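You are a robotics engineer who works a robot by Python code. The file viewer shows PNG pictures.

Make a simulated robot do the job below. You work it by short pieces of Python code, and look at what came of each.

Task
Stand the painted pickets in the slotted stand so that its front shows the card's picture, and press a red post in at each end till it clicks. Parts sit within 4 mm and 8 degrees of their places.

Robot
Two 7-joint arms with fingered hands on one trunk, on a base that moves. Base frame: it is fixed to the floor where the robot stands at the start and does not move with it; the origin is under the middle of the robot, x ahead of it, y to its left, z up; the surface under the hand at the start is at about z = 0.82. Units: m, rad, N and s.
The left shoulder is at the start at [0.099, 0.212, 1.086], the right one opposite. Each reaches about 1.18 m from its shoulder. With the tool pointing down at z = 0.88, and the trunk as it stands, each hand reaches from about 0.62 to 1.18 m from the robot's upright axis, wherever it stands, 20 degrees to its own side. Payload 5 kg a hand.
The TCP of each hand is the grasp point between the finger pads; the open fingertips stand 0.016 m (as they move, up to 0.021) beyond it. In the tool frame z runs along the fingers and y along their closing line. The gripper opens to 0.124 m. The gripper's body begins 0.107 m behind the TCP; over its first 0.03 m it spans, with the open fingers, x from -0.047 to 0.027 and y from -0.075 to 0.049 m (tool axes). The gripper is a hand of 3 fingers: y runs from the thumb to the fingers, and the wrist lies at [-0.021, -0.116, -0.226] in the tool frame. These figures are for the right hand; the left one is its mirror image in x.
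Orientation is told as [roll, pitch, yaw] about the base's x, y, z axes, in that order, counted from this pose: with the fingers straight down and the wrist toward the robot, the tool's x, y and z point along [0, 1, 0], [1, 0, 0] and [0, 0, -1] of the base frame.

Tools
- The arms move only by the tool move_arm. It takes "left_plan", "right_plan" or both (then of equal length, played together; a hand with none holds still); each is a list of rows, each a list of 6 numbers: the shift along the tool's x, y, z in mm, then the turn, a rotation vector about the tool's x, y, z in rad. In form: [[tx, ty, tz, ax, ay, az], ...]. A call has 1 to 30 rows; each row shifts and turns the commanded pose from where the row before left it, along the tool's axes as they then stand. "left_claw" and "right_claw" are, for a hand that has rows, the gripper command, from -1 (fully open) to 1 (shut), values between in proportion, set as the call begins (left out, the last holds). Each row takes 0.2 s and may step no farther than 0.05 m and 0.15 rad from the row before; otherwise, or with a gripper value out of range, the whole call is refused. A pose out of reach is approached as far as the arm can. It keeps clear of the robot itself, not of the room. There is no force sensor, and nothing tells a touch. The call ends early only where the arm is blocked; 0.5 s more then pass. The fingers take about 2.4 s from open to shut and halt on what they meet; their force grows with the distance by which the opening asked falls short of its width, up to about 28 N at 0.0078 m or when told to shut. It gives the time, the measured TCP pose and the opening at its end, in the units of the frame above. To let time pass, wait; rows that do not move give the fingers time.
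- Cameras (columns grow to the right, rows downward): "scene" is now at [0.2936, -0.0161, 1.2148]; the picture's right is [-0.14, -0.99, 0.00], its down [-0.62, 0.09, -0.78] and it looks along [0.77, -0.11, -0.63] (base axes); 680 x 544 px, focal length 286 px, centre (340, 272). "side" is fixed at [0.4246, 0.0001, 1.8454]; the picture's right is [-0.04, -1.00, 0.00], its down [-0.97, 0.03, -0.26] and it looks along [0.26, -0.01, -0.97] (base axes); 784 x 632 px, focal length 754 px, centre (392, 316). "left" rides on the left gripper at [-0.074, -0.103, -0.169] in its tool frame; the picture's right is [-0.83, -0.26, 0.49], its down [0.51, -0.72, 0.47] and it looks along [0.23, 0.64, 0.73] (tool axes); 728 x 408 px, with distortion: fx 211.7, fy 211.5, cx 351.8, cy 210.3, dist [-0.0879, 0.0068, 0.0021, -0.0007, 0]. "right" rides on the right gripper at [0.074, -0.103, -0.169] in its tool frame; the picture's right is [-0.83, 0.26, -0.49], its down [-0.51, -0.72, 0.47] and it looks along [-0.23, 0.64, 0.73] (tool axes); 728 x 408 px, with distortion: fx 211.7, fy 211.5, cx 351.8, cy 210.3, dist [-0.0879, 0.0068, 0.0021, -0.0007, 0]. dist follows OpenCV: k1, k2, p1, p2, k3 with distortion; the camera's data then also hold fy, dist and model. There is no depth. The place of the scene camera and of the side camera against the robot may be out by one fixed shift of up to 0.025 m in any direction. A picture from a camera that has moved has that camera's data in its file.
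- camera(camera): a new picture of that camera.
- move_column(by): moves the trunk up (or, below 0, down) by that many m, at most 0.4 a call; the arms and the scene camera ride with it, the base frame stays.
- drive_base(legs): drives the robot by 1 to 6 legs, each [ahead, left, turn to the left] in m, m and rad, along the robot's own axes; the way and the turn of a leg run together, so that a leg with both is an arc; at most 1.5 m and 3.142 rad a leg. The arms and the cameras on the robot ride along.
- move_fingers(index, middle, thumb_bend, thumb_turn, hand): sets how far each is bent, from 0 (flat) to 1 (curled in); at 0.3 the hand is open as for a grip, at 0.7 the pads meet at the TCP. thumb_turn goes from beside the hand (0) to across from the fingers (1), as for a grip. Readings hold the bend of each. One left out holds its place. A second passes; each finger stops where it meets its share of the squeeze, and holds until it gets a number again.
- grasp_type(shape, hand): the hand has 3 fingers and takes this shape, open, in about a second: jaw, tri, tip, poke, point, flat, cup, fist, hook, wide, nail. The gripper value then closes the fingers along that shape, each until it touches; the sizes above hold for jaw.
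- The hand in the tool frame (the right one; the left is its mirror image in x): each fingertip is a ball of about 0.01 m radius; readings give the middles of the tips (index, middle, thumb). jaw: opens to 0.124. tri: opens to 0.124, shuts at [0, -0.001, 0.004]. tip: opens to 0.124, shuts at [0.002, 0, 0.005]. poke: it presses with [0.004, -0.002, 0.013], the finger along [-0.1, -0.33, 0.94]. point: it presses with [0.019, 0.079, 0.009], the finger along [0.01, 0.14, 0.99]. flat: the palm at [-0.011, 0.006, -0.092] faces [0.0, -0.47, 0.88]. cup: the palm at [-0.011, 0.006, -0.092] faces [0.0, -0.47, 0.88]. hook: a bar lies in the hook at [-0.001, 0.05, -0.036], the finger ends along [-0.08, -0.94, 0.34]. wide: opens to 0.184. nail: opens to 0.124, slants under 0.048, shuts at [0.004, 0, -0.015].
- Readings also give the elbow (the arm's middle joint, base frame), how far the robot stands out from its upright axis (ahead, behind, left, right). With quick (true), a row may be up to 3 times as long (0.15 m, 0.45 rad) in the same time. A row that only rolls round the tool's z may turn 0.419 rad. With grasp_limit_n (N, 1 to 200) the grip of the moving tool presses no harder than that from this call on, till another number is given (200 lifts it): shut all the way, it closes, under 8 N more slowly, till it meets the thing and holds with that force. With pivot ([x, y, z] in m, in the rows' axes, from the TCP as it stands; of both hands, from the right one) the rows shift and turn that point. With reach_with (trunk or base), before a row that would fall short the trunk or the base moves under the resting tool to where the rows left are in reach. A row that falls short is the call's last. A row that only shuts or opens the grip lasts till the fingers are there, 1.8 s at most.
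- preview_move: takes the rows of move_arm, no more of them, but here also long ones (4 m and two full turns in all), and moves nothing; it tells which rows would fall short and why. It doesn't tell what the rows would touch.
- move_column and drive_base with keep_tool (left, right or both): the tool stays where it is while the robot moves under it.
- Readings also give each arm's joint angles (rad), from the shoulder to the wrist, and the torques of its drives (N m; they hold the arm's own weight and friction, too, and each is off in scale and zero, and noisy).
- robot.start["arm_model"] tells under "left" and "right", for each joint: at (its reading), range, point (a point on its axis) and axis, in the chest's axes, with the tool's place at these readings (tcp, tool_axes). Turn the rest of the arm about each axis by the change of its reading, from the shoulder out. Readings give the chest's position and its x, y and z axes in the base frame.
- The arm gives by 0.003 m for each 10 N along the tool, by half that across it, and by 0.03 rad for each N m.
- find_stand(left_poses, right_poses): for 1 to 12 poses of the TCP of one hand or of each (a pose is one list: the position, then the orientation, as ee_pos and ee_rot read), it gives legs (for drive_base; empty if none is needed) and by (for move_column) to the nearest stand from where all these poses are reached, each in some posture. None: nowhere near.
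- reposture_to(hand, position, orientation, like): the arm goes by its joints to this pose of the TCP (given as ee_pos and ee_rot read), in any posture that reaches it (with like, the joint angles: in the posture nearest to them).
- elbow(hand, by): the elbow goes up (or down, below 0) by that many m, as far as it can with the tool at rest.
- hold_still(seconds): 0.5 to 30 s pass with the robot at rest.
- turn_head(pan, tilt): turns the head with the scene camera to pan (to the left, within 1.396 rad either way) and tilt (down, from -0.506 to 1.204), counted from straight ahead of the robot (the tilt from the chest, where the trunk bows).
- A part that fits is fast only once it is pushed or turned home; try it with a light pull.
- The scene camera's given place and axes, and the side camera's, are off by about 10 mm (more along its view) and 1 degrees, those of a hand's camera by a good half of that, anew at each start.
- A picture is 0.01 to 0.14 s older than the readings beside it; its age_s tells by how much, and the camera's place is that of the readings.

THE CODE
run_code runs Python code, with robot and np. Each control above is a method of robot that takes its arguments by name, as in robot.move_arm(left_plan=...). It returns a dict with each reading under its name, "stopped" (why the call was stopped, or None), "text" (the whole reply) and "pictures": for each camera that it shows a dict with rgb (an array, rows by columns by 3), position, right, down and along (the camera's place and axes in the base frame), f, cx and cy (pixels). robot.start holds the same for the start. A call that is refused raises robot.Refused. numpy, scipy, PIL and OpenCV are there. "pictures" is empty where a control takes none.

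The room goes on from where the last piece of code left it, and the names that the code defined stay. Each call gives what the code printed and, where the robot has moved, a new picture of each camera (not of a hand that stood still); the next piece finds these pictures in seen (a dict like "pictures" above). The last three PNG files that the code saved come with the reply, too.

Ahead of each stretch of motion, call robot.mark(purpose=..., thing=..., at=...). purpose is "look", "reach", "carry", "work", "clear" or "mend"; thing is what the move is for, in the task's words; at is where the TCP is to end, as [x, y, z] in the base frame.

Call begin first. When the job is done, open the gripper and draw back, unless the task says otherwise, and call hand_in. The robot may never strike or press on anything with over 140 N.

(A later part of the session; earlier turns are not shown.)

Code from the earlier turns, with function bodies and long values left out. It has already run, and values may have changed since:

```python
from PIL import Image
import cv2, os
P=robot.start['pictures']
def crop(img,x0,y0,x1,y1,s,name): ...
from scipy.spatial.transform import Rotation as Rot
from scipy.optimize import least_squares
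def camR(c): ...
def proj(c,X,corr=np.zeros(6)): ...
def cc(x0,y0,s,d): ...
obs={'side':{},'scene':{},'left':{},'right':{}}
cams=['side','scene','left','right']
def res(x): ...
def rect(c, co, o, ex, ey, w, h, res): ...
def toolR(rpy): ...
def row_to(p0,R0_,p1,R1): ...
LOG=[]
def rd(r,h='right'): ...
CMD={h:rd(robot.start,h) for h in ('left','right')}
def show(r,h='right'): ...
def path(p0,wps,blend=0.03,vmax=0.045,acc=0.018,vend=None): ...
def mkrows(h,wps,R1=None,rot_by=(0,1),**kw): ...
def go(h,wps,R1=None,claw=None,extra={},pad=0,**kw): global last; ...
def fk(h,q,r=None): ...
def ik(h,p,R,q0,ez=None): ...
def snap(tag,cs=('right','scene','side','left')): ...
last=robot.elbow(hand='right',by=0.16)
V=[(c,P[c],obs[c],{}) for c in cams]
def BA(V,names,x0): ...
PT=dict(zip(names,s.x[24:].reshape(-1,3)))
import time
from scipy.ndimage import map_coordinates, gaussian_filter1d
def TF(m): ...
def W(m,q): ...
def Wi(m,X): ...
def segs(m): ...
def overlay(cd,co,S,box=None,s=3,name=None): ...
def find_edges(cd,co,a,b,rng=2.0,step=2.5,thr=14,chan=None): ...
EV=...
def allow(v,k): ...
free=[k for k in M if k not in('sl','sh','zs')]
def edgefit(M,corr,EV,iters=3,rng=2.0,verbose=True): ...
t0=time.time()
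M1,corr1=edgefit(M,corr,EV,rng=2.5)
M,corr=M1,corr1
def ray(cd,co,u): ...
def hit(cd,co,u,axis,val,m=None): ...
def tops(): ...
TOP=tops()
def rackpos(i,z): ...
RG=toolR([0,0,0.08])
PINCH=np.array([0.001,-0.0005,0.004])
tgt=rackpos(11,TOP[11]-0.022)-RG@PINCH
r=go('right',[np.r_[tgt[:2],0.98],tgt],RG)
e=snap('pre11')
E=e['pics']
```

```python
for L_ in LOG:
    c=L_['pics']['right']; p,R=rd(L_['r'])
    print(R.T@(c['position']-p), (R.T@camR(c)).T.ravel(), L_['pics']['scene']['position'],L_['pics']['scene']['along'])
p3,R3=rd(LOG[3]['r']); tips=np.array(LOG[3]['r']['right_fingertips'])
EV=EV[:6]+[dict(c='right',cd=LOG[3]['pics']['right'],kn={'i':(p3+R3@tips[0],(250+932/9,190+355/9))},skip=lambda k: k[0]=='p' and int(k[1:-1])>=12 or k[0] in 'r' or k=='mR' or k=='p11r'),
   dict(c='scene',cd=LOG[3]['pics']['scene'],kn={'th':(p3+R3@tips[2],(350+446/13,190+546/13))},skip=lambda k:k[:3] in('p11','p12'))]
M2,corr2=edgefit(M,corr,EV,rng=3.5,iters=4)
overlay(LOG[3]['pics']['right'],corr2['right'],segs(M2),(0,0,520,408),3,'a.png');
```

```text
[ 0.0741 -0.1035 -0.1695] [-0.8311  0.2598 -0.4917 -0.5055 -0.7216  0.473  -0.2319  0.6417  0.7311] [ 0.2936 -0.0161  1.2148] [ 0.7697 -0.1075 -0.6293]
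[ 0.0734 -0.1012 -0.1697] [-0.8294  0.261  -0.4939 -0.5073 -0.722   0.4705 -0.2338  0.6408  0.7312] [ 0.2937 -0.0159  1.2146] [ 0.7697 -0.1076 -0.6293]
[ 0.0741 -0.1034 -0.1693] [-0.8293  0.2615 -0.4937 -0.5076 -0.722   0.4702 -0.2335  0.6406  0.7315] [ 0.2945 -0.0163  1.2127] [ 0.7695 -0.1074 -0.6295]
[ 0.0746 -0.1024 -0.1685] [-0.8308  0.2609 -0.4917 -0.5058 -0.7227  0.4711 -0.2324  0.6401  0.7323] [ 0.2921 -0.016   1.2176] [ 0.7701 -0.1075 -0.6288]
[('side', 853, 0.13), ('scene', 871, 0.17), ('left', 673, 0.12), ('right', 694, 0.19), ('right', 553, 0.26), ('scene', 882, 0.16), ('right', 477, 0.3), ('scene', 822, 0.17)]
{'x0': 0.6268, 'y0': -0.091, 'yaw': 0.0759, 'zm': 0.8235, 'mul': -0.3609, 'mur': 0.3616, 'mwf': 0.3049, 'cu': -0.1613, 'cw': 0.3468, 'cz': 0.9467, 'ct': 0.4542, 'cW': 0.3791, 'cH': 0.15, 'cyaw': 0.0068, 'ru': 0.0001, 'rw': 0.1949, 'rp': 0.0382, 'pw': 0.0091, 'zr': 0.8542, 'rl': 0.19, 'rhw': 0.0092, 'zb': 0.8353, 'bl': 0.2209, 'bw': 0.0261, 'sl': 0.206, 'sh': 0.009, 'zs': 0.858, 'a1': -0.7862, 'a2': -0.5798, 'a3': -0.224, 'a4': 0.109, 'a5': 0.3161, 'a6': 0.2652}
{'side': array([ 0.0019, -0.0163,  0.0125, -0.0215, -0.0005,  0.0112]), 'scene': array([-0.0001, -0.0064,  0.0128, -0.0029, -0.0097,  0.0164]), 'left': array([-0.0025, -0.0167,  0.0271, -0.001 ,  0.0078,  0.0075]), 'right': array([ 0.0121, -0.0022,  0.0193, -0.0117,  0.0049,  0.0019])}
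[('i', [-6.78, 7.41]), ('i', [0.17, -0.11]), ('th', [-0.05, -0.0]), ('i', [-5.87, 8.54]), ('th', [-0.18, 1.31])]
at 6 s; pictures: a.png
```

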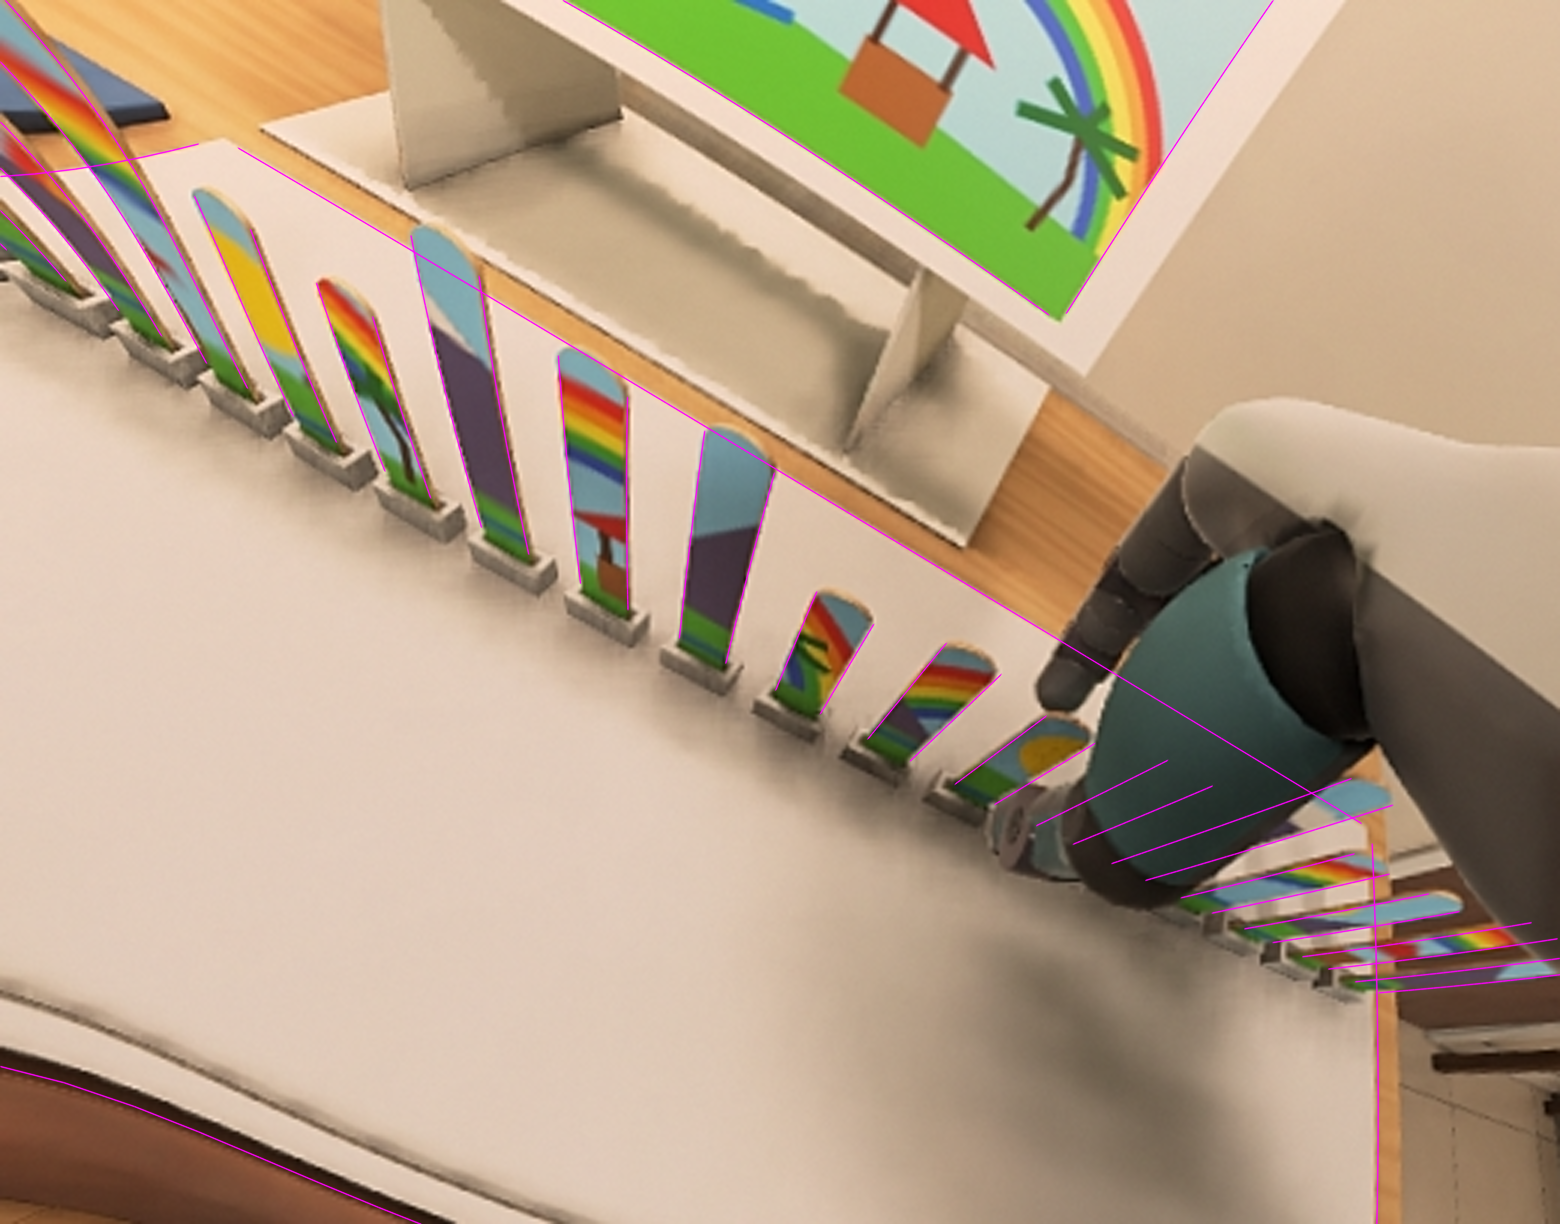

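```python
def proj(c,X,corr=np.zeros(6)):
    X=np.atleast_2d(X)
    if '_R' not in c: c['_R']=camR(c)
    R=c['_R']; p=np.array(c['position'])+R@corr[:3]; R=R@Rot.from_rotvec(corr[3:6]).as_matrix()
    q=(X-p)@R; x=q[:,0]/q[:,2]; y=q[:,1]/q[:,2]
    df,dx,dy=corr[6:9] if len(corr)>6 else (0,0,0)
    if 'dist' in c:
        k1,k2,p1,p2,k3=c['dist']; r2=x*x+y*y; d=1+k1*r2+k2*r2*r2+k3*r2**3
        x,y=x*d+2*p1*x*y+p2*(r2+2*x*x), y*d+p1*(r2+2*y*y)+2*p2*x*y
    return np.c_[c['f']*(x*(1+df)+dx)+c['cx'],c.get('fy',c['f'])*(y*(1+df)+dy)+c['cy']]
def ray(cd,co,u):
    R=camR(cd); p=np.array(cd['position'])+R@co[:3]; R=R@Rot.from_rotvec(co[3:6]).as_matrix()
    df,dx,dy=co[6:9] if len(co)>6 else (0,0,0)
    xy=(np.array([(u[0]-cd['cx'])/cd['f'],(u[1]-cd['cy'])/cd.get('fy',cd['f'])])-[dx,dy])/(1+df)
    if 'dist' in cd: xy=cv2.undistortPointsIter(np.array([[xy]],float),np.eye(3),np.array(cd['dist']),None,None,(3,80,1e-10))[0,0]
    d=R@np.r_[xy,1]; return p,d/np.linalg.norm(d)
rob=lambda r: np.sign(r)*np.sqrt(np.log1p(r*r))
def gn(res,x,iters=8,eps=1e-6):
    lam=1e-6
    for it in range(iters):
        r=res(x); J=np.stack([(res(x+eps*np.eye(len(x))[i])-r)/eps for i in range(len(x))],1)
        H=J.T@J; dx=-np.linalg.solve(H+lam*np.diag(np.diag(H)),J.T@r)
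        st=1.
        while st>0.01 and (res(x+st*dx)**2).sum()>(r**2).sum(): st*=0.5
        x=x+st*dx
        if np.abs(st*dx).max()<2e-5: break
    return x,H
def vco(v,corr): return corr[v['c']]+np.r_[v.get('d',np.zeros(6)),0,0,0]
def edgefit(M,corr,EV,iters=3,rng=2.0,sp=0.0005,sr=0.0015,sf=0.003,sc=0.004,wt=0.5):
    M=dict(M);corr={k:np.r_[v,np.zeros(9-len(v))] for k,v in corr.items()}; nf=len(free)
    for it in range(iters):
        S=segs(M); D=[]
        for v in EV:
            rows=[(k,)+e for k,(a,b) in S.items() if allow(v,k) for e in find_edges(v['cd'],vco(v,corr),a,b,rng if it==0 else 1.25)]
            D.append(([r[0] for r in rows],np.array([r[1] for r in rows]),np.array([r[2] for r in rows]),np.array([r[3] for r in rows])))
        keys=list(S); D=[(np.array([keys.index(k) for k in d[0]]),)+d[1:] for d in D]; cache={}
        def res(x,split=False):
            kk=x[36:36+nf].tobytes()
            if kk not in cache:
                m=dict(M);m.update(zip(free,x[36:36+nf]));cache[kk]=np.array(list(segs(m).values()))
            SS=cache[kk];r=[];r2=[]
            for j,(v,(ks,ts,us,ns)) in enumerate(zip(EV,D)):
                d=x[36+nf+6*j:][:6]; co=x[9*cams.index(v['c']):][:9]+np.r_[d,0,0,0]
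                a=SS[ks,0];b=SS[ks,1]
                r.append(((proj(v['cd'],a+ts[:,None]*(b-a),co)-us)*ns).sum(1))
                for k,(Xk,u) in v['kn'].items(): r2.append((proj(v['cd'],Xk,co)[0]-u)/0.4)
                r2+=[d[:3]/sp,d[3:]/sr]
            if split: return r
            for i in range(4):
                a,b=(0.015,0.015) if i<2 else (0.005,0.008)
                r2+=[x[9*i:9*i+3]/a,x[9*i+3:9*i+6]/b,x[9*i+6:9*i+7]/sf,x[9*i+7:9*i+9]/(sc if i>=2 else 0.0007)]
            r2.append((x[36:36+nf]-np.array([M[k] for k in free]))/0.05)
            return np.concatenate([wt*rob(q/0.4) for q in r]+r2)
        x,H=gn(res,np.concatenate([corr[c] for c in cams]+[[M[k] for k in free]]+[v.get('d',np.zeros(6)) for v in EV]))
        M.update(zip(free,x[36:36+nf])); corr={c:x[9*i:9*i+9] for i,c in enumerate(cams)}
        for j,v in enumerate(EV): v['d']=x[36+nf+6*j:][:6]
    for v,r in zip(EV,res(x,True)): print(v['c'],len(r),round(float(np.median(np.abs(r))),2),(v['d']*1000).round(1),[(k,np.round(proj(v['cd'],Xk,vco(v,corr))[0]-u,2).tolist()) for k,(Xk,u) in v['kn'].items()])
    print({k:round(float(v),4) for k,v in M.items()})
    for c in cams: print(c,(corr[c]*1000).round(1))
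    print('sd mm',dict(zip(free[:4],(np.sqrt(np.diag(np.linalg.inv(H)))[36:40]*1000).round(2))))
    return M,corr
t0=time.time();M2,corr2=edgefit(M,corr,EV,rng=3.5,iters=4);print(time.time()-t0)
overlay(EV[6]['cd'],vco(EV[6],corr2),segs(M2),(0,0,520,408),3,'a.png');
```

```text
side 814 0.13 [-0.   0.   0.  -0.2 -0.   0.1] []
scene 818 0.15 [ 0.1  0.1 -0.1 -0.  -0.   0.1] []
left 638 0.11 [-0.  -0.   0.1 -0.   0.1  0.1] []
right 683 0.14 [ 0.4 -0.   0.2  0.2  1.2 -0.8] []
right 510 0.13 [-0.7 -0.5  0.5  0.4  0.2  1.2] [('i', [0.03, 0.24])]
scene 837 0.15 [-0.1  0.1 -0.1 -0.1 -0.2 -0.1] [('i', [0.36, 0.2]), ('th', [-0.32, -0.0])]
right 450 0.17 [ 0.4  0.5 -0.7 -1.  -1.2 -0.5] [('i', [0.1, -0.09])]
scene 774 0.15 [ 0.  -0.2  0.2  0.1  0.1  0.2] [('th', [-0.34, -0.26])]
{'x0': 0.6081, 'y0': -0.0864, 'yaw': 0.0798, 'zm': 0.8309, 'mul': -0.3609, 'mur': 0.3617, 'mwf': 0.3051, 'cu': -0.1613, 'cw': 0.347, 'cz': 0.9544, 'ct': 0.4452, 'cW': 0.3788, 'cH': 0.1502, 'cyaw': 0.0048, 'ru': 0.0, 'rw': 0.1942, 'rp': 0.0381, 'pw': 0.0091, 'zr': 0.862, 'rl': 0.1899, 'rhw': 0.0092, 'zb': 0.8429, 'bl': 0.2208, 'bw': 0.0262, 'sl': 0.206, 'sh': 0.009, 'zs': 0.858, 'a1': -0.7855, 'a2': -0.5794, 'a3': -0.223, 'a4': 0.11, 'a5': 0.315, 'a6': 0.2658}
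side [ -1.1   1.1   1.2 -20.3  -1.6   7.5  -0.9  -0.   -0.2]
scene [ -0.5  -0.2  -4.2  -2.8 -13.3  14.3  -4.3  -0.1   0.1]
left [-4.2 -3.9  8.9 -0.8  3.   4.2 -0.4 -2.1 -2.1]
right [  5.9   3.3   0.4 -12.5   6.3  -1.5  -3.3   1.7   0.1]
sd mm {'x0': np.float64(0.98), 'y0': np.float64(0.88), 'yaw': np.float64(3.14), 'zm': np.float64(1.0)}
18.08991289138794
at 6 s; pictures: a.png
```

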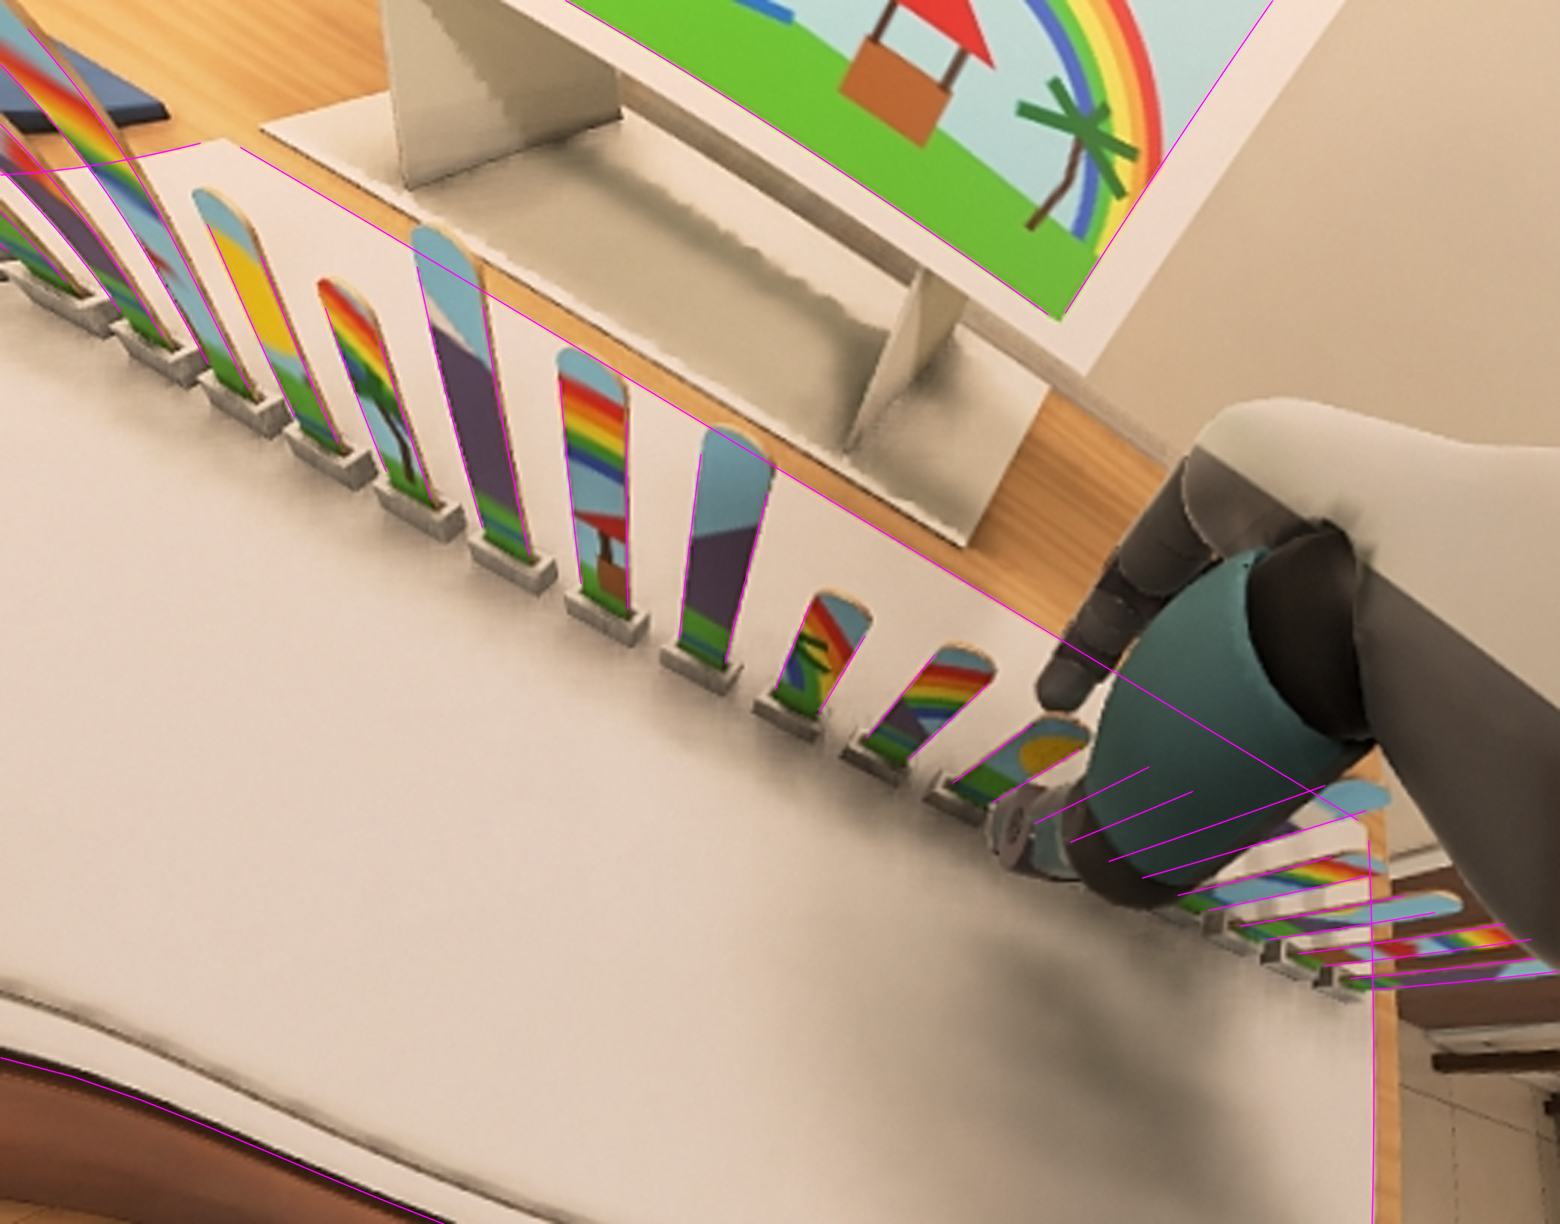

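```python
def pid(k): return int(k[1:-1]) if k[0]=='p' else -1
EV[3]['skip']=lambda k: 0<=pid(k)<2
EV[4]['skip']=lambda k: pid(k) in(12,13,14,0)
EV[6]['skip']=lambda k: pid(k) in(12,13,14,16,17) or k[0]=='r' or k=='p11r'
M2,corr2=edgefit(M2,corr2,EV,rng=3,iters=3)
def resid(v,M,corr):
    out={}
    for k,(a,b) in segs(M).items():
        if not allow(v,k): continue
        e=find_edges(v['cd'],vco(v,corr),a,b,2.5)
        if len(e)>=3:
            r=[(proj(v['cd'],a+t*(b-a),vco(v,corr))[0]-u)@n for t,u,n,g in e]; h=len(r)//2
            out[k]=(round(float(np.median(r[:h])),1),round(float(np.median(r[h:])),1))
    return out
for j in (3,4,6,7): print(j,resid(EV[j],M2,corr2))
```

```text
side 814 0.14 [-0.   0.   0.  -0.2 -0.   0.1] []
scene 817 0.15 [ 0.1  0.1 -0.1 -0.  -0.   0.1] []
left 638 0.13 [-0.  -0.   0.1  0.   0.1  0.1] []
right 709 0.13 [ 0.3 -0.   0.1  0.5  1.7 -0.8] []
right 696 0.19 [-0.7 -0.2  0.4  1.3 -0.1  0.9] [('i', [-0.02, 0.19])]
scene 831 0.16 [-0.1  0.1 -0.1 -0.1 -0.2 -0.1] [('i', [0.38, 0.21]), ('th', [-0.34, -0.03])]
right 516 0.19 [ 0.4  0.2 -0.5 -2.2 -1.4 -0.3] [('i', [0.11, -0.01])]
scene 775 0.15 [ 0.  -0.2  0.2  0.1  0.1  0.1] [('th', [-0.33, -0.33])]
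{'x0': 0.6078, 'y0': -0.0864, 'yaw': 0.0806, 'zm': 0.8311, 'mul': -0.3611, 'mur': 0.3616, 'mwf': 0.3053, 'cu': -0.1615, 'cw': 0.3471, 'cz': 0.9546, 'ct': 0.445, 'cW': 0.3792, 'cH': 0.1503, 'cyaw': 0.0052, 'ru': 0.0, 'rw': 0.1944, 'rp': 0.0382, 'pw': 0.0091, 'zr': 0.8616, 'rl': 0.1901, 'rhw': 0.0091, 'zb': 0.8418, 'bl': 0.2215, 'bw': 0.0266, 'sl': 0.206, 'sh': 0.009, 'zs': 0.858, 'a1': -0.7855, 'a2': -0.5794, 'a3': -0.2234, 'a4': 0.1096, 'a5': 0.3151, 'a6': 0.2657}
side [ -0.8   2.8   0.4 -18.9  -2.    6.8  -0.6  -0.1  -0.2]
scene [ -0.3   0.8  -5.6  -1.9 -13.9  13.9  -3.1  -0.1   0.3]
left [-4.3 -3.1  8.3  0.   2.2  3.3 -0.1 -2.3 -2.4]
right [  6.    3.4  -0.6 -11.9   5.   -2.2  -0.7   0.7   0.3]
sd mm {'x0': np.float64(0.92), 'y0': np.float64(0.85), 'yaw': np.float64(3.11), 'zm': np.float64(0.96)}
3 {'mF': (0.0, -0.1), 'mL': (0.1, -0.1), 'mR': (0.1, 0.5), 'cB': (0.1, 0.0), 'cT': (-0.0, -0.0), 'cL': (-0.2, -0.2), 'cR': (0.1, 0.1), 'c1': (-0.0, -0.0), 'c2': (-0.0, -0.1), 'c3': (0.1, -0.0), 'p2l': (0.1, 0.6), 'p2r': (-0.6, -0.4), 'p3l': (0.3, 0.5), 'p3r': (-0.9, -0.6), 'p4l': (0.1, 0.6), 'p4r': (-0.8, -0.6), 'p5l': (0.0, 0.3), 'p5r': (-0.3, -0.5), 'p6l': (0.0, 0.3), 'p6r': (-0.5, -0.4), 'p7l': (0.2, 0.6), 'p7r': (-0.3, -0.2), 'p8l': (0.0, 0.3), 'p8r': (-0.3, -0.3), 'p9l': (0.0, 0.3), 'p9r': (-0.5, -0.2), 'p10l': (0.3, 0.2), 'p10r': (-0.4, -0.4), 'p11l': (0.1, 0.2), 'p11r': (-0.1, -0.3), 'p12l': (-0.0, 0.1), 'p12r': (-0.1, 0.1), 'p13l': (-0.2, -0.2), 'p13r': (0.1, 0.1), 'p14l': (0.1, -0.1), 'p14r': (0.2, 0.1), 'p15l': (0.0, 0.2), 'p15r': (0.1, -0.0), 'p16l': (0.3, 0.1), 'p16r': (0.1, -0.1), 'p17l': (0.4, 0.2), 'p17r': (0.1, -0.3), 'rF': (-0.0, -0.1), 'rN': (0.0, 0.0), 'bF': (-0.1, -0.1), 'bR': (-0.6, -0.7)}
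4 {'mF': (-0.1, -0.1), 'mL': (0.4, -0.2), 'mR': (-0.3, 0.2), 'cB': (-0.1, -0.1), 'cT': (0.0, 0.1), 'cL': (-0.1, -0.1), 'cR': (0.0, 0.2), 'c2': (0.1, 0.1), 'c3': (0.0, -0.0), 'p1l': (0.3, 0.8), 'p1r': (-1.0, -0.8), 'p2l': (0.4, 1.0), 'p2r': (-0.9, -0.6), 'p3l': (0.4, 0.7), 'p3r': (-1.2, -0.8), 'p4l': (0.5, 0.8), 'p4r': (-0.9, -0.6), 'p5l': (0.5, 0.7), 'p5r': (-1.0, -0.6), 'p6l': (0.2, 0.3), 'p6r': (-0.7, -0.6), 'p7l': (0.0, 0.3), 'p7r': (-0.3, -0.3), 'p8l': (0.0, 0.2), 'p8r': (-0.2, -0.1), 'p9l': (-0.2, -0.1), 'p9r': (0.0, -0.0), 'p10l': (-0.1, -0.2), 'p10r': (0.0, -0.2), 'p11l': (0.2, 0.1), 'p11r': (0.1, -0.3), 'p15l': (0.8, 0.7), 'p15r': (-0.1, -0.6), 'p16l': (0.9, 0.6), 'p16r': (-0.4, -0.4), 'p17l': (0.6, 0.5), 'p17r': (-0.2, -0.5), 'rF': (-0.1, -0.1), 'rN': (0.0, 0.0), 'bF': (0.1, 0.1)}
6 {'mF': (0.0, -0.3), 'mL': (0.1, -0.2), 'mR': (-0.5, -0.0), 'cB': (0.1, -0.0), 'cR': (-0.1, -0.0), 'p2l': (-0.3, -0.2), 'p2r': (-2.2, -2.2), 'p3l': (-0.1, -0.1), 'p3r': (-2.2, -2.3), 'p4l': (0.1, 0.5), 'p4r': (-1.8, -1.5), 'p5l': (-0.0, 0.3), 'p5r': (-1.6, -1.5), 'p6l': (-0.1, 0.2), 'p6r': (-1.4, -1.6), 'p7l': (0.1, 0.4), 'p7r': (-0.9, -0.9), 'p8l': (0.0, 0.0), 'p8r': (-0.2, -0.3), 'p9l': (0.1, -0.0), 'p9r': (0.3, 0.3), 'p10l': (0.1, -0.1), 'p10r': (0.2, -0.0), 'p11l': (0.3, 0.4), 'p15l': (1.0, 0.8), 'p15r': (-0.3, -0.9), 'bF': (0.5, 0.3)}
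7 {'mF': (0.1, -0.0), 'mL': (-0.0, -0.1), 'mR': (-0.0, 0.1), 'cB': (0.0, 0.1), 'cT': (0.2, 0.1), 'cL': (-0.1, -0.0), 'cR': (0.2, 0.1), 'c1': (0.0, 0.1), 'c2': (-0.1, -0.1), 'c3': (0.1, 0.0), 'p0l': (-0.2, -0.0), 'p0r': (0.0, 0.4), 'p1l': (-0.3, 0.2), 'p1r': (0.2, 0.3), 'p2l': (-0.3, -0.0), 'p2r': (0.2, 0.4), 'p3l': (-0.2, 0.0), 'p3r': (0.1, 0.2), 'p4l': (-0.3, -0.2), 'p4r': (0.3, 0.4), 'p5l': (-0.2, -0.2), 'p5r': (1.6, 0.3), 'p6l': (-0.2, -0.1), 'p6r': (0.3, 0.2), 'p7l': (-0.1, -0.2), 'p7r': (0.4, 0.1), 'p8l': (-0.2, -0.1), 'p8r': (0.3, 0.1), 'p9l': (-0.4, -0.4), 'p9r': (0.1, -0.0), 'p10l': (-0.3, -0.0), 'p10r': (0.2, 0.1), 'p13l': (-0.0, -0.2), 'p13r': (0.2, -0.3), 'p14l': (0.1, 0.1), 'p14r': (0.1, 0.1), 'p15l': (0.2, -0.6), 'p15r': (0.1, -0.4), 'p16l': (0.2, 0.0), 'p16r': (0.1, -0.2), 'p17l': (0.0, -0.1), 'p17r': (-0.1, -0.2), 'rF': (-0.0, -0.0), 'bF': (0.1, 0.0)}
at 6 s; pictures: none, as the robot has not moved
```

```python
segs0=segs
def segs(m):
    S=segs0(m); o,B=TF(m); dv=B[:,1]*m['pt']
    for k in [k for k in S if k[0]=='p']: S['q'+k[1:]]=(S[k][0]+dv,S[k][1]+dv)
    return S
allow0=allow
def allow(v,k):
    if k[0] in 'pq':
        i=int(k[1:-1]); uc=v.setdefault('uc',Wi(M,v['cd']['position'])[0]); ue=(i-8.5)*0.038+(-.009 if k[-1]=='l' else .009)
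        back=(uc<ue) if k[-1]=='l' else (uc>ue)
        return back==(k[0]=='q') and allow0(v,'p'+k[1:])
    return allow0(v,k)
M2['pt']=0.002; M2['rw']-=0.0005; free=free+['pt']
M2,corr2=edgefit(M2,corr2,EV,rng=2,iters=3)
M,corr=M2,corr2
def tops(): return np.array([hit(P['scene'],vco(EV[1],corr),obs['scene'][f't{i}'],1,M['rw']+0.002)[2] for i in range(18)])
TOP=tops();print(TOP-M['zm'])
def rackpos(i,z): return W(M,[M['ru']+(i-8.5)*M['rp'],M['rw']+M['pt']/2,z])
print('picket in tool',R3.T@(rackpos(11,TOP[11]-0.022)-p3))
```

```text
side 809 0.13 [-0.  -0.  -0.  -0.2 -0.   0.1] []
scene 814 0.14 [ 0.1  0.1 -0.1 -0.  -0.   0.1] []
left 634 0.11 [-0.1 -0.   0.1 -0.   0.1  0.2] []
right 709 0.1 [ 0.3 -0.1  0.3  0.1  1.9 -0.5] []
right 702 0.11 [-0.6 -0.5  0.5  0.4 -0.1  1.2] [('i', [-0.09, 0.3])]
scene 830 0.14 [-0.1  0.1 -0.1 -0.1 -0.2 -0.1] [('i', [0.41, 0.21]), ('th', [-0.27, 0.0])]
right 609 0.16 [ 0.3  0.7 -0.8 -1.  -1.6 -0.8] [('i', [0.14, -0.2])]
scene 771 0.13 [ 0.  -0.2  0.2  0.1  0.1  0.1] [('th', [-0.3, -0.34])]
{'x0': 0.6078, 'y0': -0.086, 'yaw': 0.0788, 'zm': 0.8311, 'mul': -0.3613, 'mur': 0.3618, 'mwf': 0.305, 'cu': -0.1615, 'cw': 0.3473, 'cz': 0.9544, 'ct': 0.4483, 'cW': 0.3792, 'cH': 0.1503, 'cyaw': 0.0053, 'ru': 0.0001, 'rw': 0.1937, 'rp': 0.0382, 'pw': 0.0087, 'zr': 0.8618, 'rl': 0.1902, 'rhw': 0.0091, 'zb': 0.8422, 'bl': 0.2215, 'bw': 0.0265, 'sl': 0.206, 'sh': 0.009, 'zs': 0.858, 'a1': -0.7858, 'a2': -0.5795, 'a3': -0.2234, 'a4': 0.1097, 'a5': 0.3153, 'a6': 0.2657, 'pt': 0.0021}
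side [ -2.1  -0.1  -0.5 -21.5  -1.2   8.5  -0.4  -0.1  -0.2]
scene [ -1.3  -0.   -5.6  -3.2 -12.4  14.9  -3.5  -0.1   0.3]
left [-5.6 -3.7  9.  -0.3  4.1  4.9 -0.2 -2.5 -2.3]
right [  6.1   2.9  -0.2 -13.2   4.6  -1.5  -2.3   0.7  -0.7]
sd mm {'x0': np.float64(0.91), 'y0': np.float64(0.84), 'yaw': np.float64(3.08), 'zm': np.float64(0.96)}
[0.1232 0.1447 0.1137 0.1408 0.1084 0.1028 0.138  0.1282 0.1321 0.0967 0.1067 0.0995 0.1112 0.1481 0.1178 0.1193 0.1354 0.1259]
picket in tool [ 0.0014 -0.0007  0.005 ]
at 6 s; pictures: none, as the robot has not moved
```

```python
def grip(h,claw,n=1,**kw):
    global last
    last=robot.move_arm(**{h+'_plan':[[0.]*6]*n,h+'_claw':claw},**kw); show(last,h); return last
r=grip('right',1.0,grasp_limit_n=12)
e=snap('shut11'); E=e['pics']
overlay(E['right'],vco(EV[6],corr),{k:v for k,v in segs(M).items() if k[:3] in('p10','p11')},(290,210,390,310),10,'a.png');crop(E['scene']['rgb'],350,190,420,270,11,'b.png')
```

```text
t 7.9 stop None right [ 0.8106 -0.1663  0.9135] [-0.003 -0.005  0.078] open 0.0 bend [0.66, 0.93, 0.7, 1.0]
  cmd-meas mm [-0.8886 -0.7288 -0.5164] tips [[0.0042, 0.0072, 0.0053], [-0.0131, -0.0046, -0.0562], [0.0003, -0.0125, 0.0043]] q [2.34, 0.866, -1.642, 1.883, -2.025, 1.211, -2.103] chest [0.0822, -0.0002, 1.1007]
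at 8 s; pictures: scene, right, side, a.png, b.png
```

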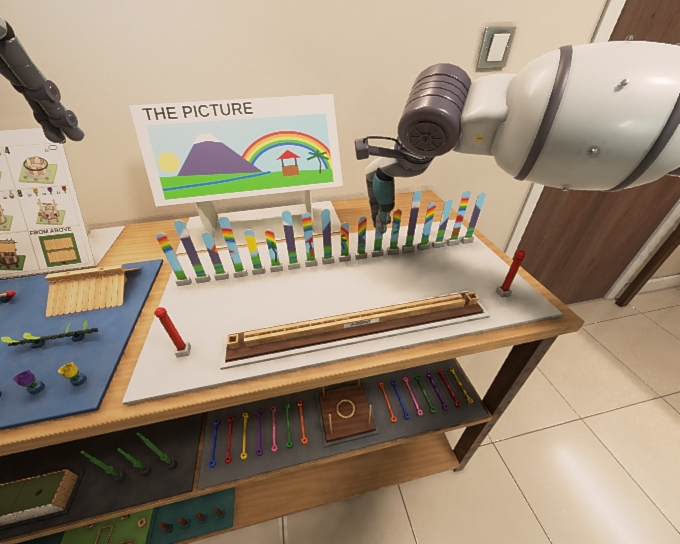

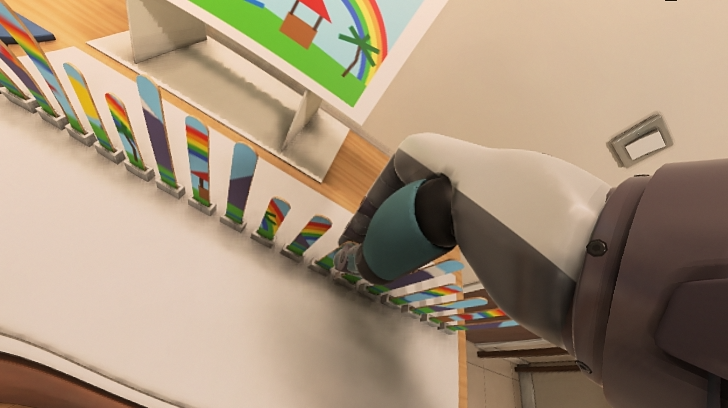

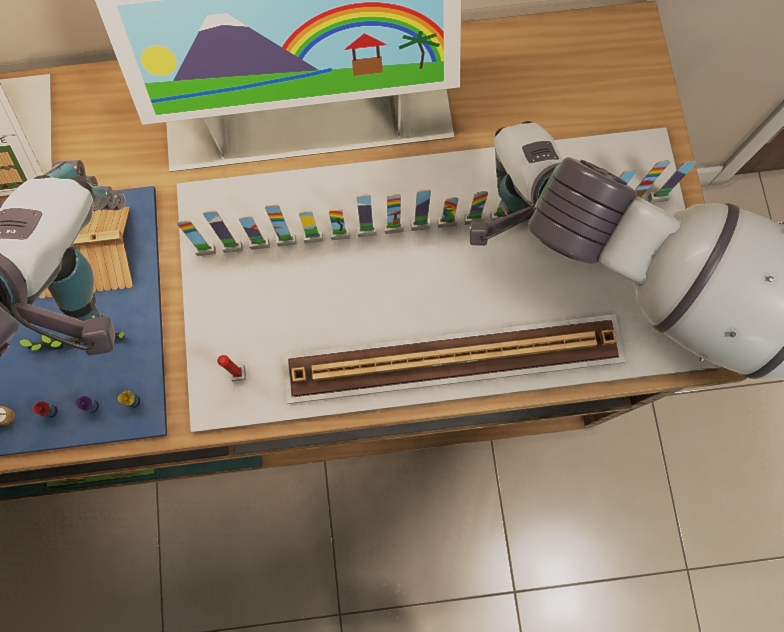

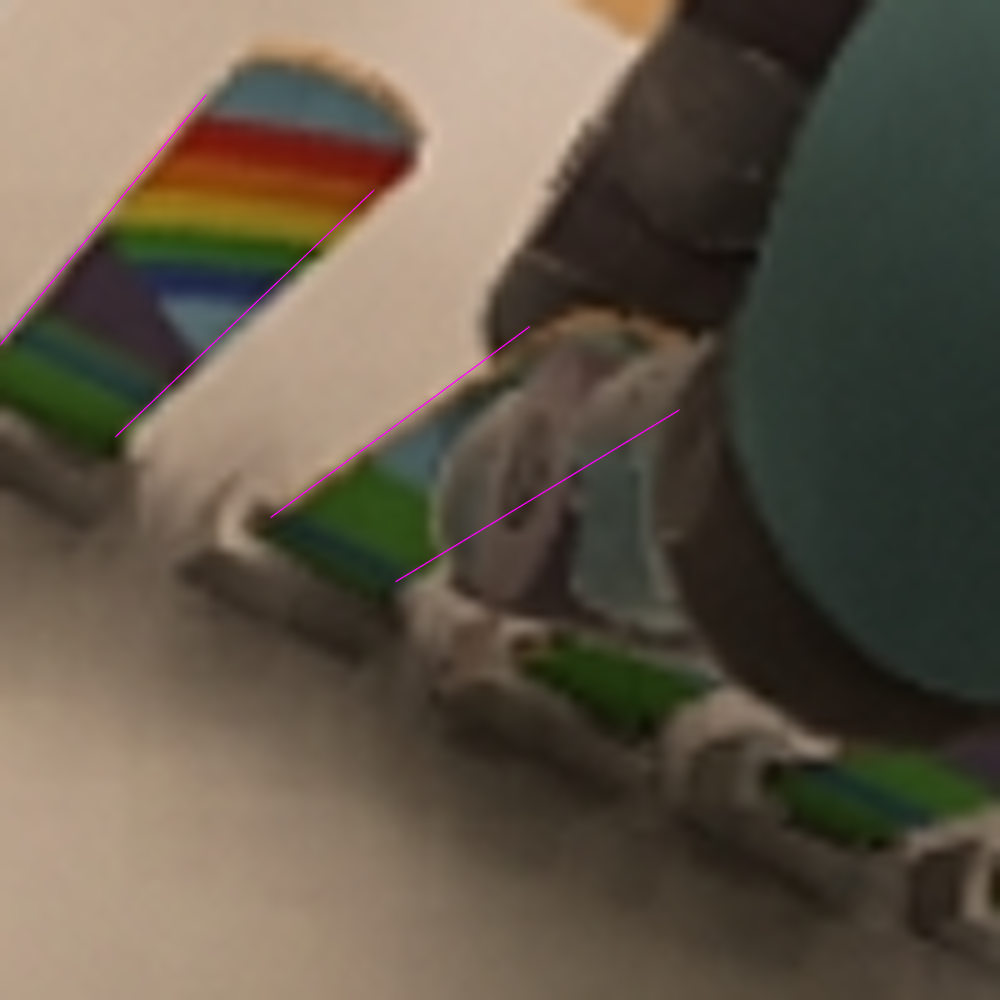

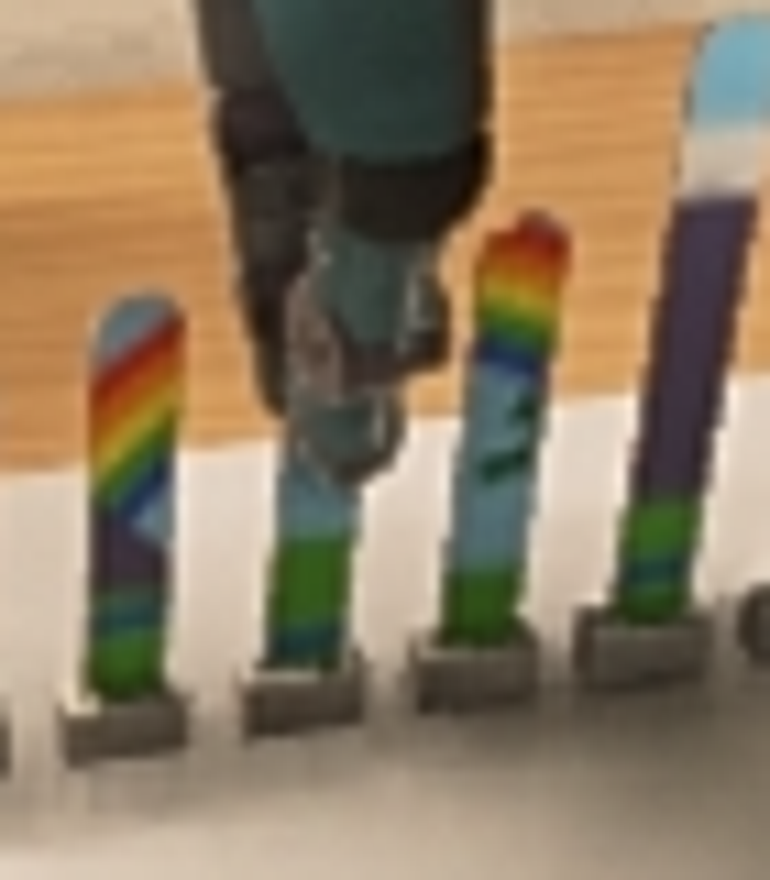

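```python
def slotpos(j,z,w=0.): return W(M,[(j-8.5)*2*M['rl']/18,w,z])
robot.mark(purpose='carry',thing='picket for slot 1',at=slotpos(0,0.93).tolist())
p=CMD['right'][0].copy()
r=go('right',[p+[0,0,0.085]],acc=0.008); print(r['right_elbow'])
e=snap('lift11'); E=e['pics']
crop(E['right']['rgb'],290,210,390,310,10,'a.png');crop(E['scene']['rgb'],350,160,420,260,10,'b.png');crop(E['left']['rgb'],540,40,660,160,8,'c.png')
```

```text
t 9.8 stop None right [ 0.8104 -0.1677  0.9975] [-0.003 -0.003  0.078] open 0.0 bend [0.7, 0.99, 0.7, 1.0]
  cmd-meas mm [-0.6886  0.6712  0.4836] tips [[0.0046, 0.0028, 0.0048], [-0.0122, -0.0037, -0.0685], [-0.0009, -0.0099, 0.0035]] q [2.447, 0.852, -1.595, 1.85, -1.901, 1.297, -2.169] chest [0.0829, -0.0, 1.0973]
[0.4318, -0.5512, 1.1664]
at 13 s; pictures: scene, right, side, a.png, b.png, c.png
```

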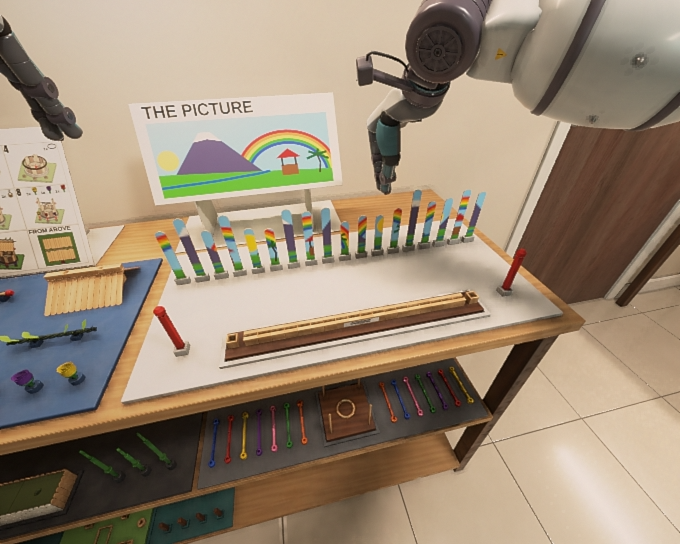

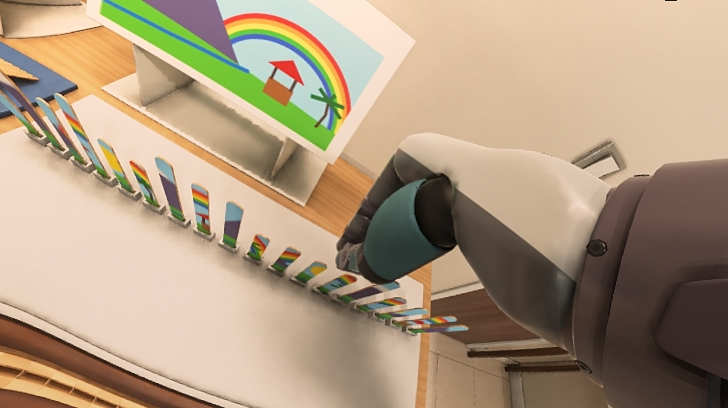

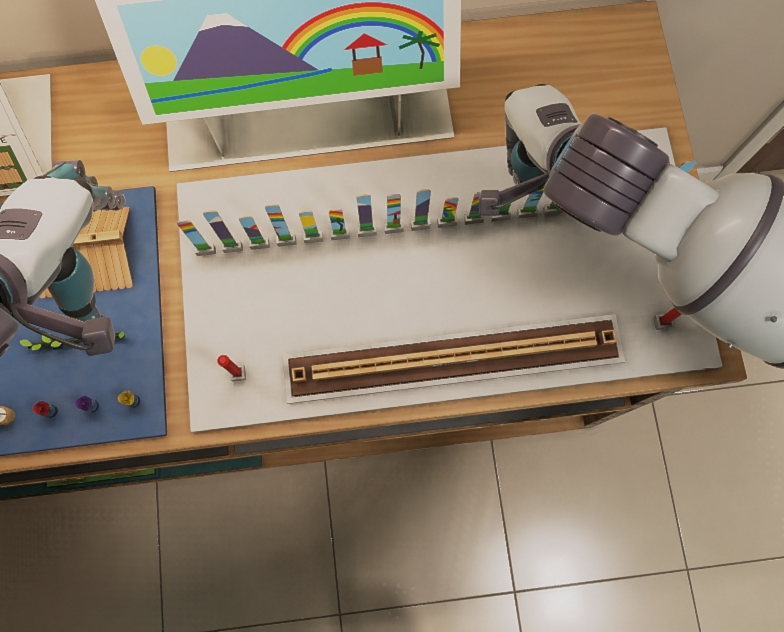

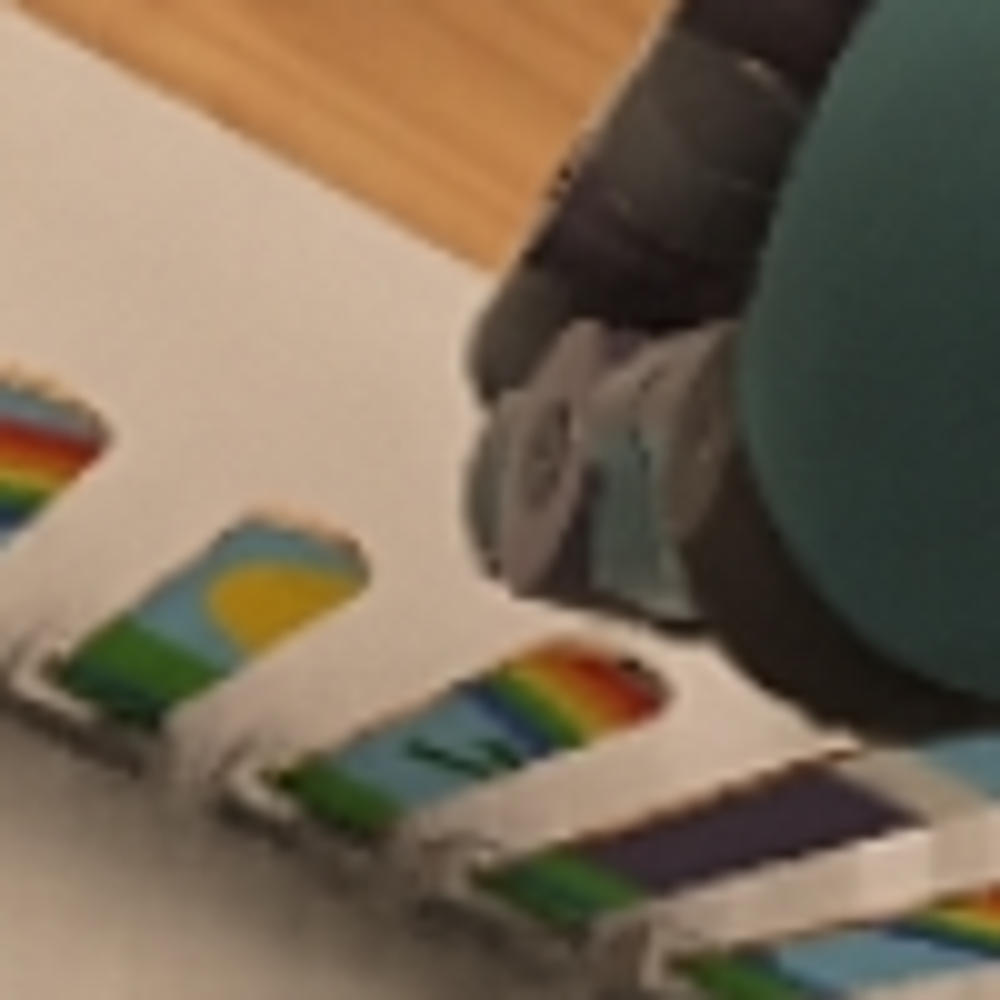

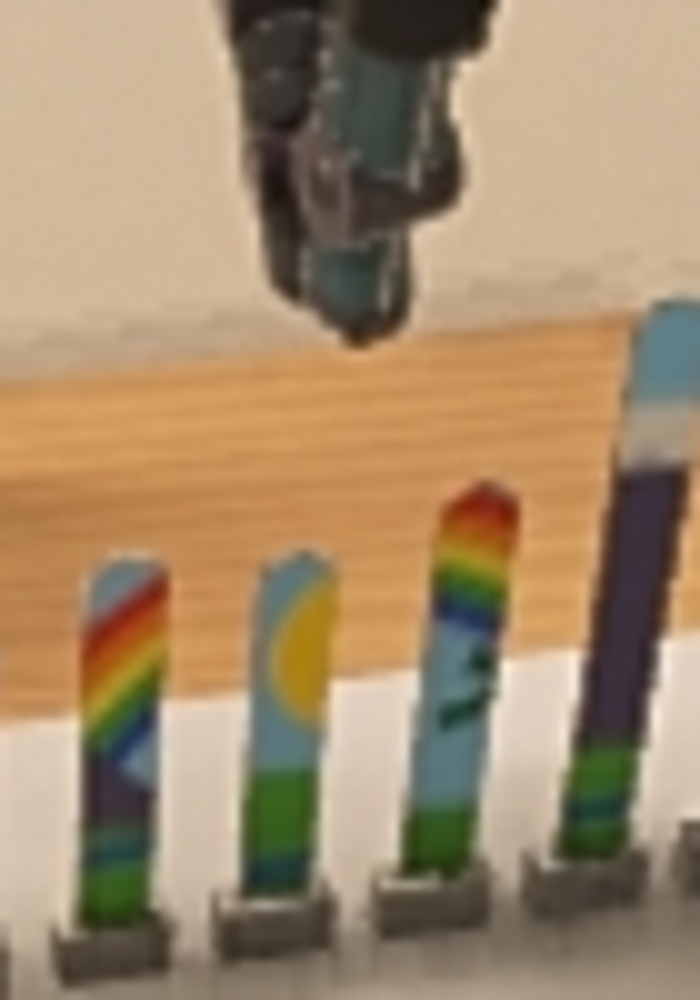

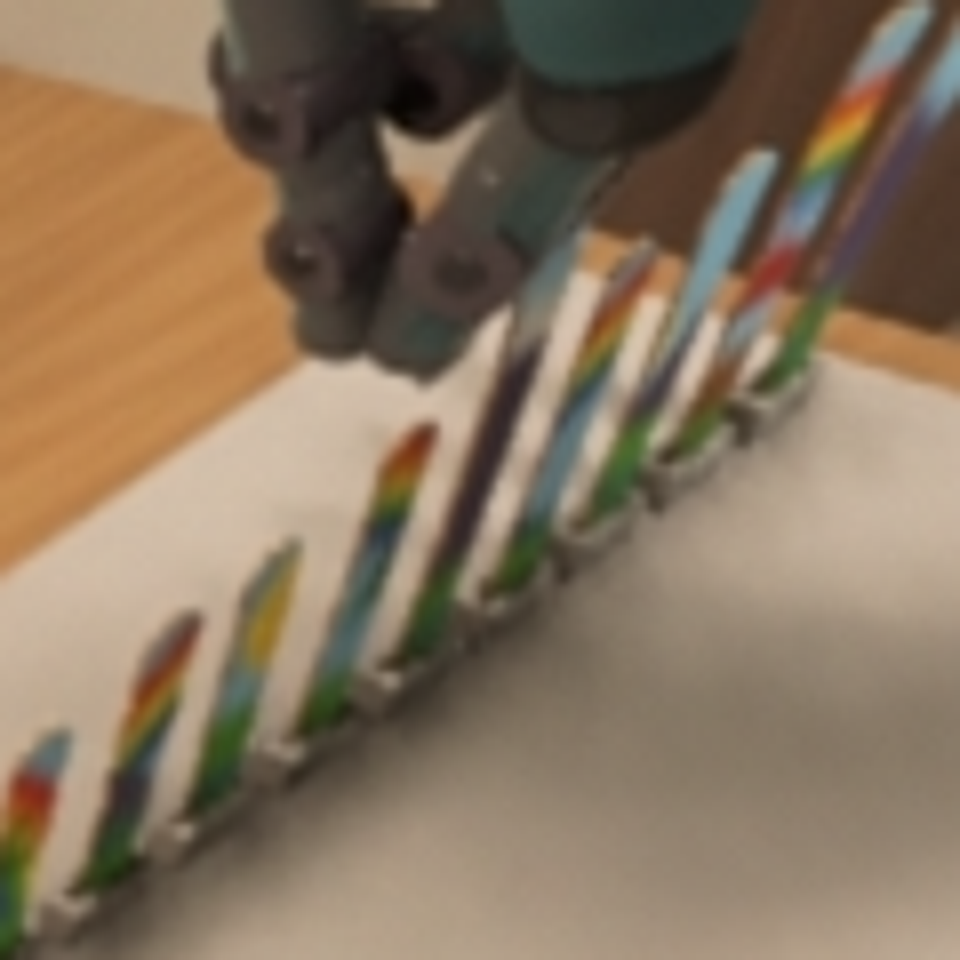

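```python
def rectT(cd,co,u0,u1,z1,z0,w,res=0.0001):
    o,B=TF(M); return rect(cd,co,W(M,[u0,w,z1]),B[:,0],np.array([0,0,-1.]),u1-u0,z1-z0,res)
def fitview(c,cd,skip=lambda k:False,rng=2.5,d0=None,it=2,verbose=False):
    v=dict(c=c,cd=cd,kn={},skip=skip,d=np.zeros(6) if d0 is None else d0); S=segs(M)
    for i in range(it):
        rows=[(a+e[0]*(b-a),e[1],e[2]) for k,(a,b) in S.items() if allow(v,k) for e in find_edges(cd,vco(v,corr),a,b,rng if i==0 else 1.25)]
        X,U,N=[np.array(x) for x in zip(*rows)]
        f=lambda d:((proj(cd,X,corr[c]+np.r_[d,0,0,0])-U)*N).sum(1)
        v['d'],H=gn(lambda d:np.r_[0.5*rob(f(d)/0.4),d[:3]/0.0007,d[3:]/0.002],v['d'])
    if verbose: print(c,len(X),np.median(np.abs(f(v['d']))).round(2),(v['d']*1000).round(1))
    return v
u11=2.5*M['rp']; ims=[];ims2=[]
for L_ in LOG[2:6]:
    v=fitview('right',L_['pics']['right'],lambda k:pid(k) in(11,12,13,14),verbose=True)
    im=rectT(v['cd'],vco(v,corr),u11-0.02,u11+0.02,0.945,0.825,M['rw'],0.00012).copy()
    for uu in(-0.0087,0.0087): im[::4,int((0.02+uu)/0.00012)]=(255,0,255)
    ims.append(im)
    v=fitview('scene',L_['pics']['scene'],lambda k:pid(k) in(11,12),verbose=True)
    im=rectT(v['cd'],vco(v,corr),u11-0.02,u11+0.02,0.945,0.825,M['rw'],0.00012).copy()
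    for uu in(-0.0087,0.0087): im[::4,int((0.02+uu)/0.00012)]=(255,0,255)
    ims2.append(im)
Image.fromarray(np.hstack(ims)).save('a.png');Image.fromarray(np.hstack(ims2)).save('b.png')
for L_ in LOG[2:6]: print(L_['r']['right_joint torques'])
```

```text
right 729 0.11 [-0.6 -0.6  0.5  0.2 -0.1  1.1]
scene 784 0.14 [-0.1  0.1 -0.1 -0.1 -0.2 -0.1]
right 680 0.16 [ 0.4  0.7 -0.8 -1.2 -1.8 -0.7]
scene 771 0.13 [ 0.1 -0.2  0.2  0.   0.1  0.2]
right 684 0.16 [-0.5  0.4 -0.4 -1.9 -1.5  1.7]
scene 773 0.14 [ 0.1  0.1 -0.   0.  -0.1  0. ]
right 700 0.12 [-2.1  0.4  0.3 -1.6 -0.7  0.2]
scene 781 0.14 [ 0.   0.1 -0.1  0.   0.   0.1]
[36.63, -5.86, 21.0, -4.7, -0.95, -0.92, -0.1]
[37.02, -4.4, 21.3, -2.2, -1.04, -0.54, -0.16]
[35.48, -5.03, 20.08, -1.28, -0.23, -0.24, -0.19]
[36.75, -6.45, 20.63, -3.9, -0.81, -0.76, -0.15]
at 13 s; pictures: a.png, b.png
```

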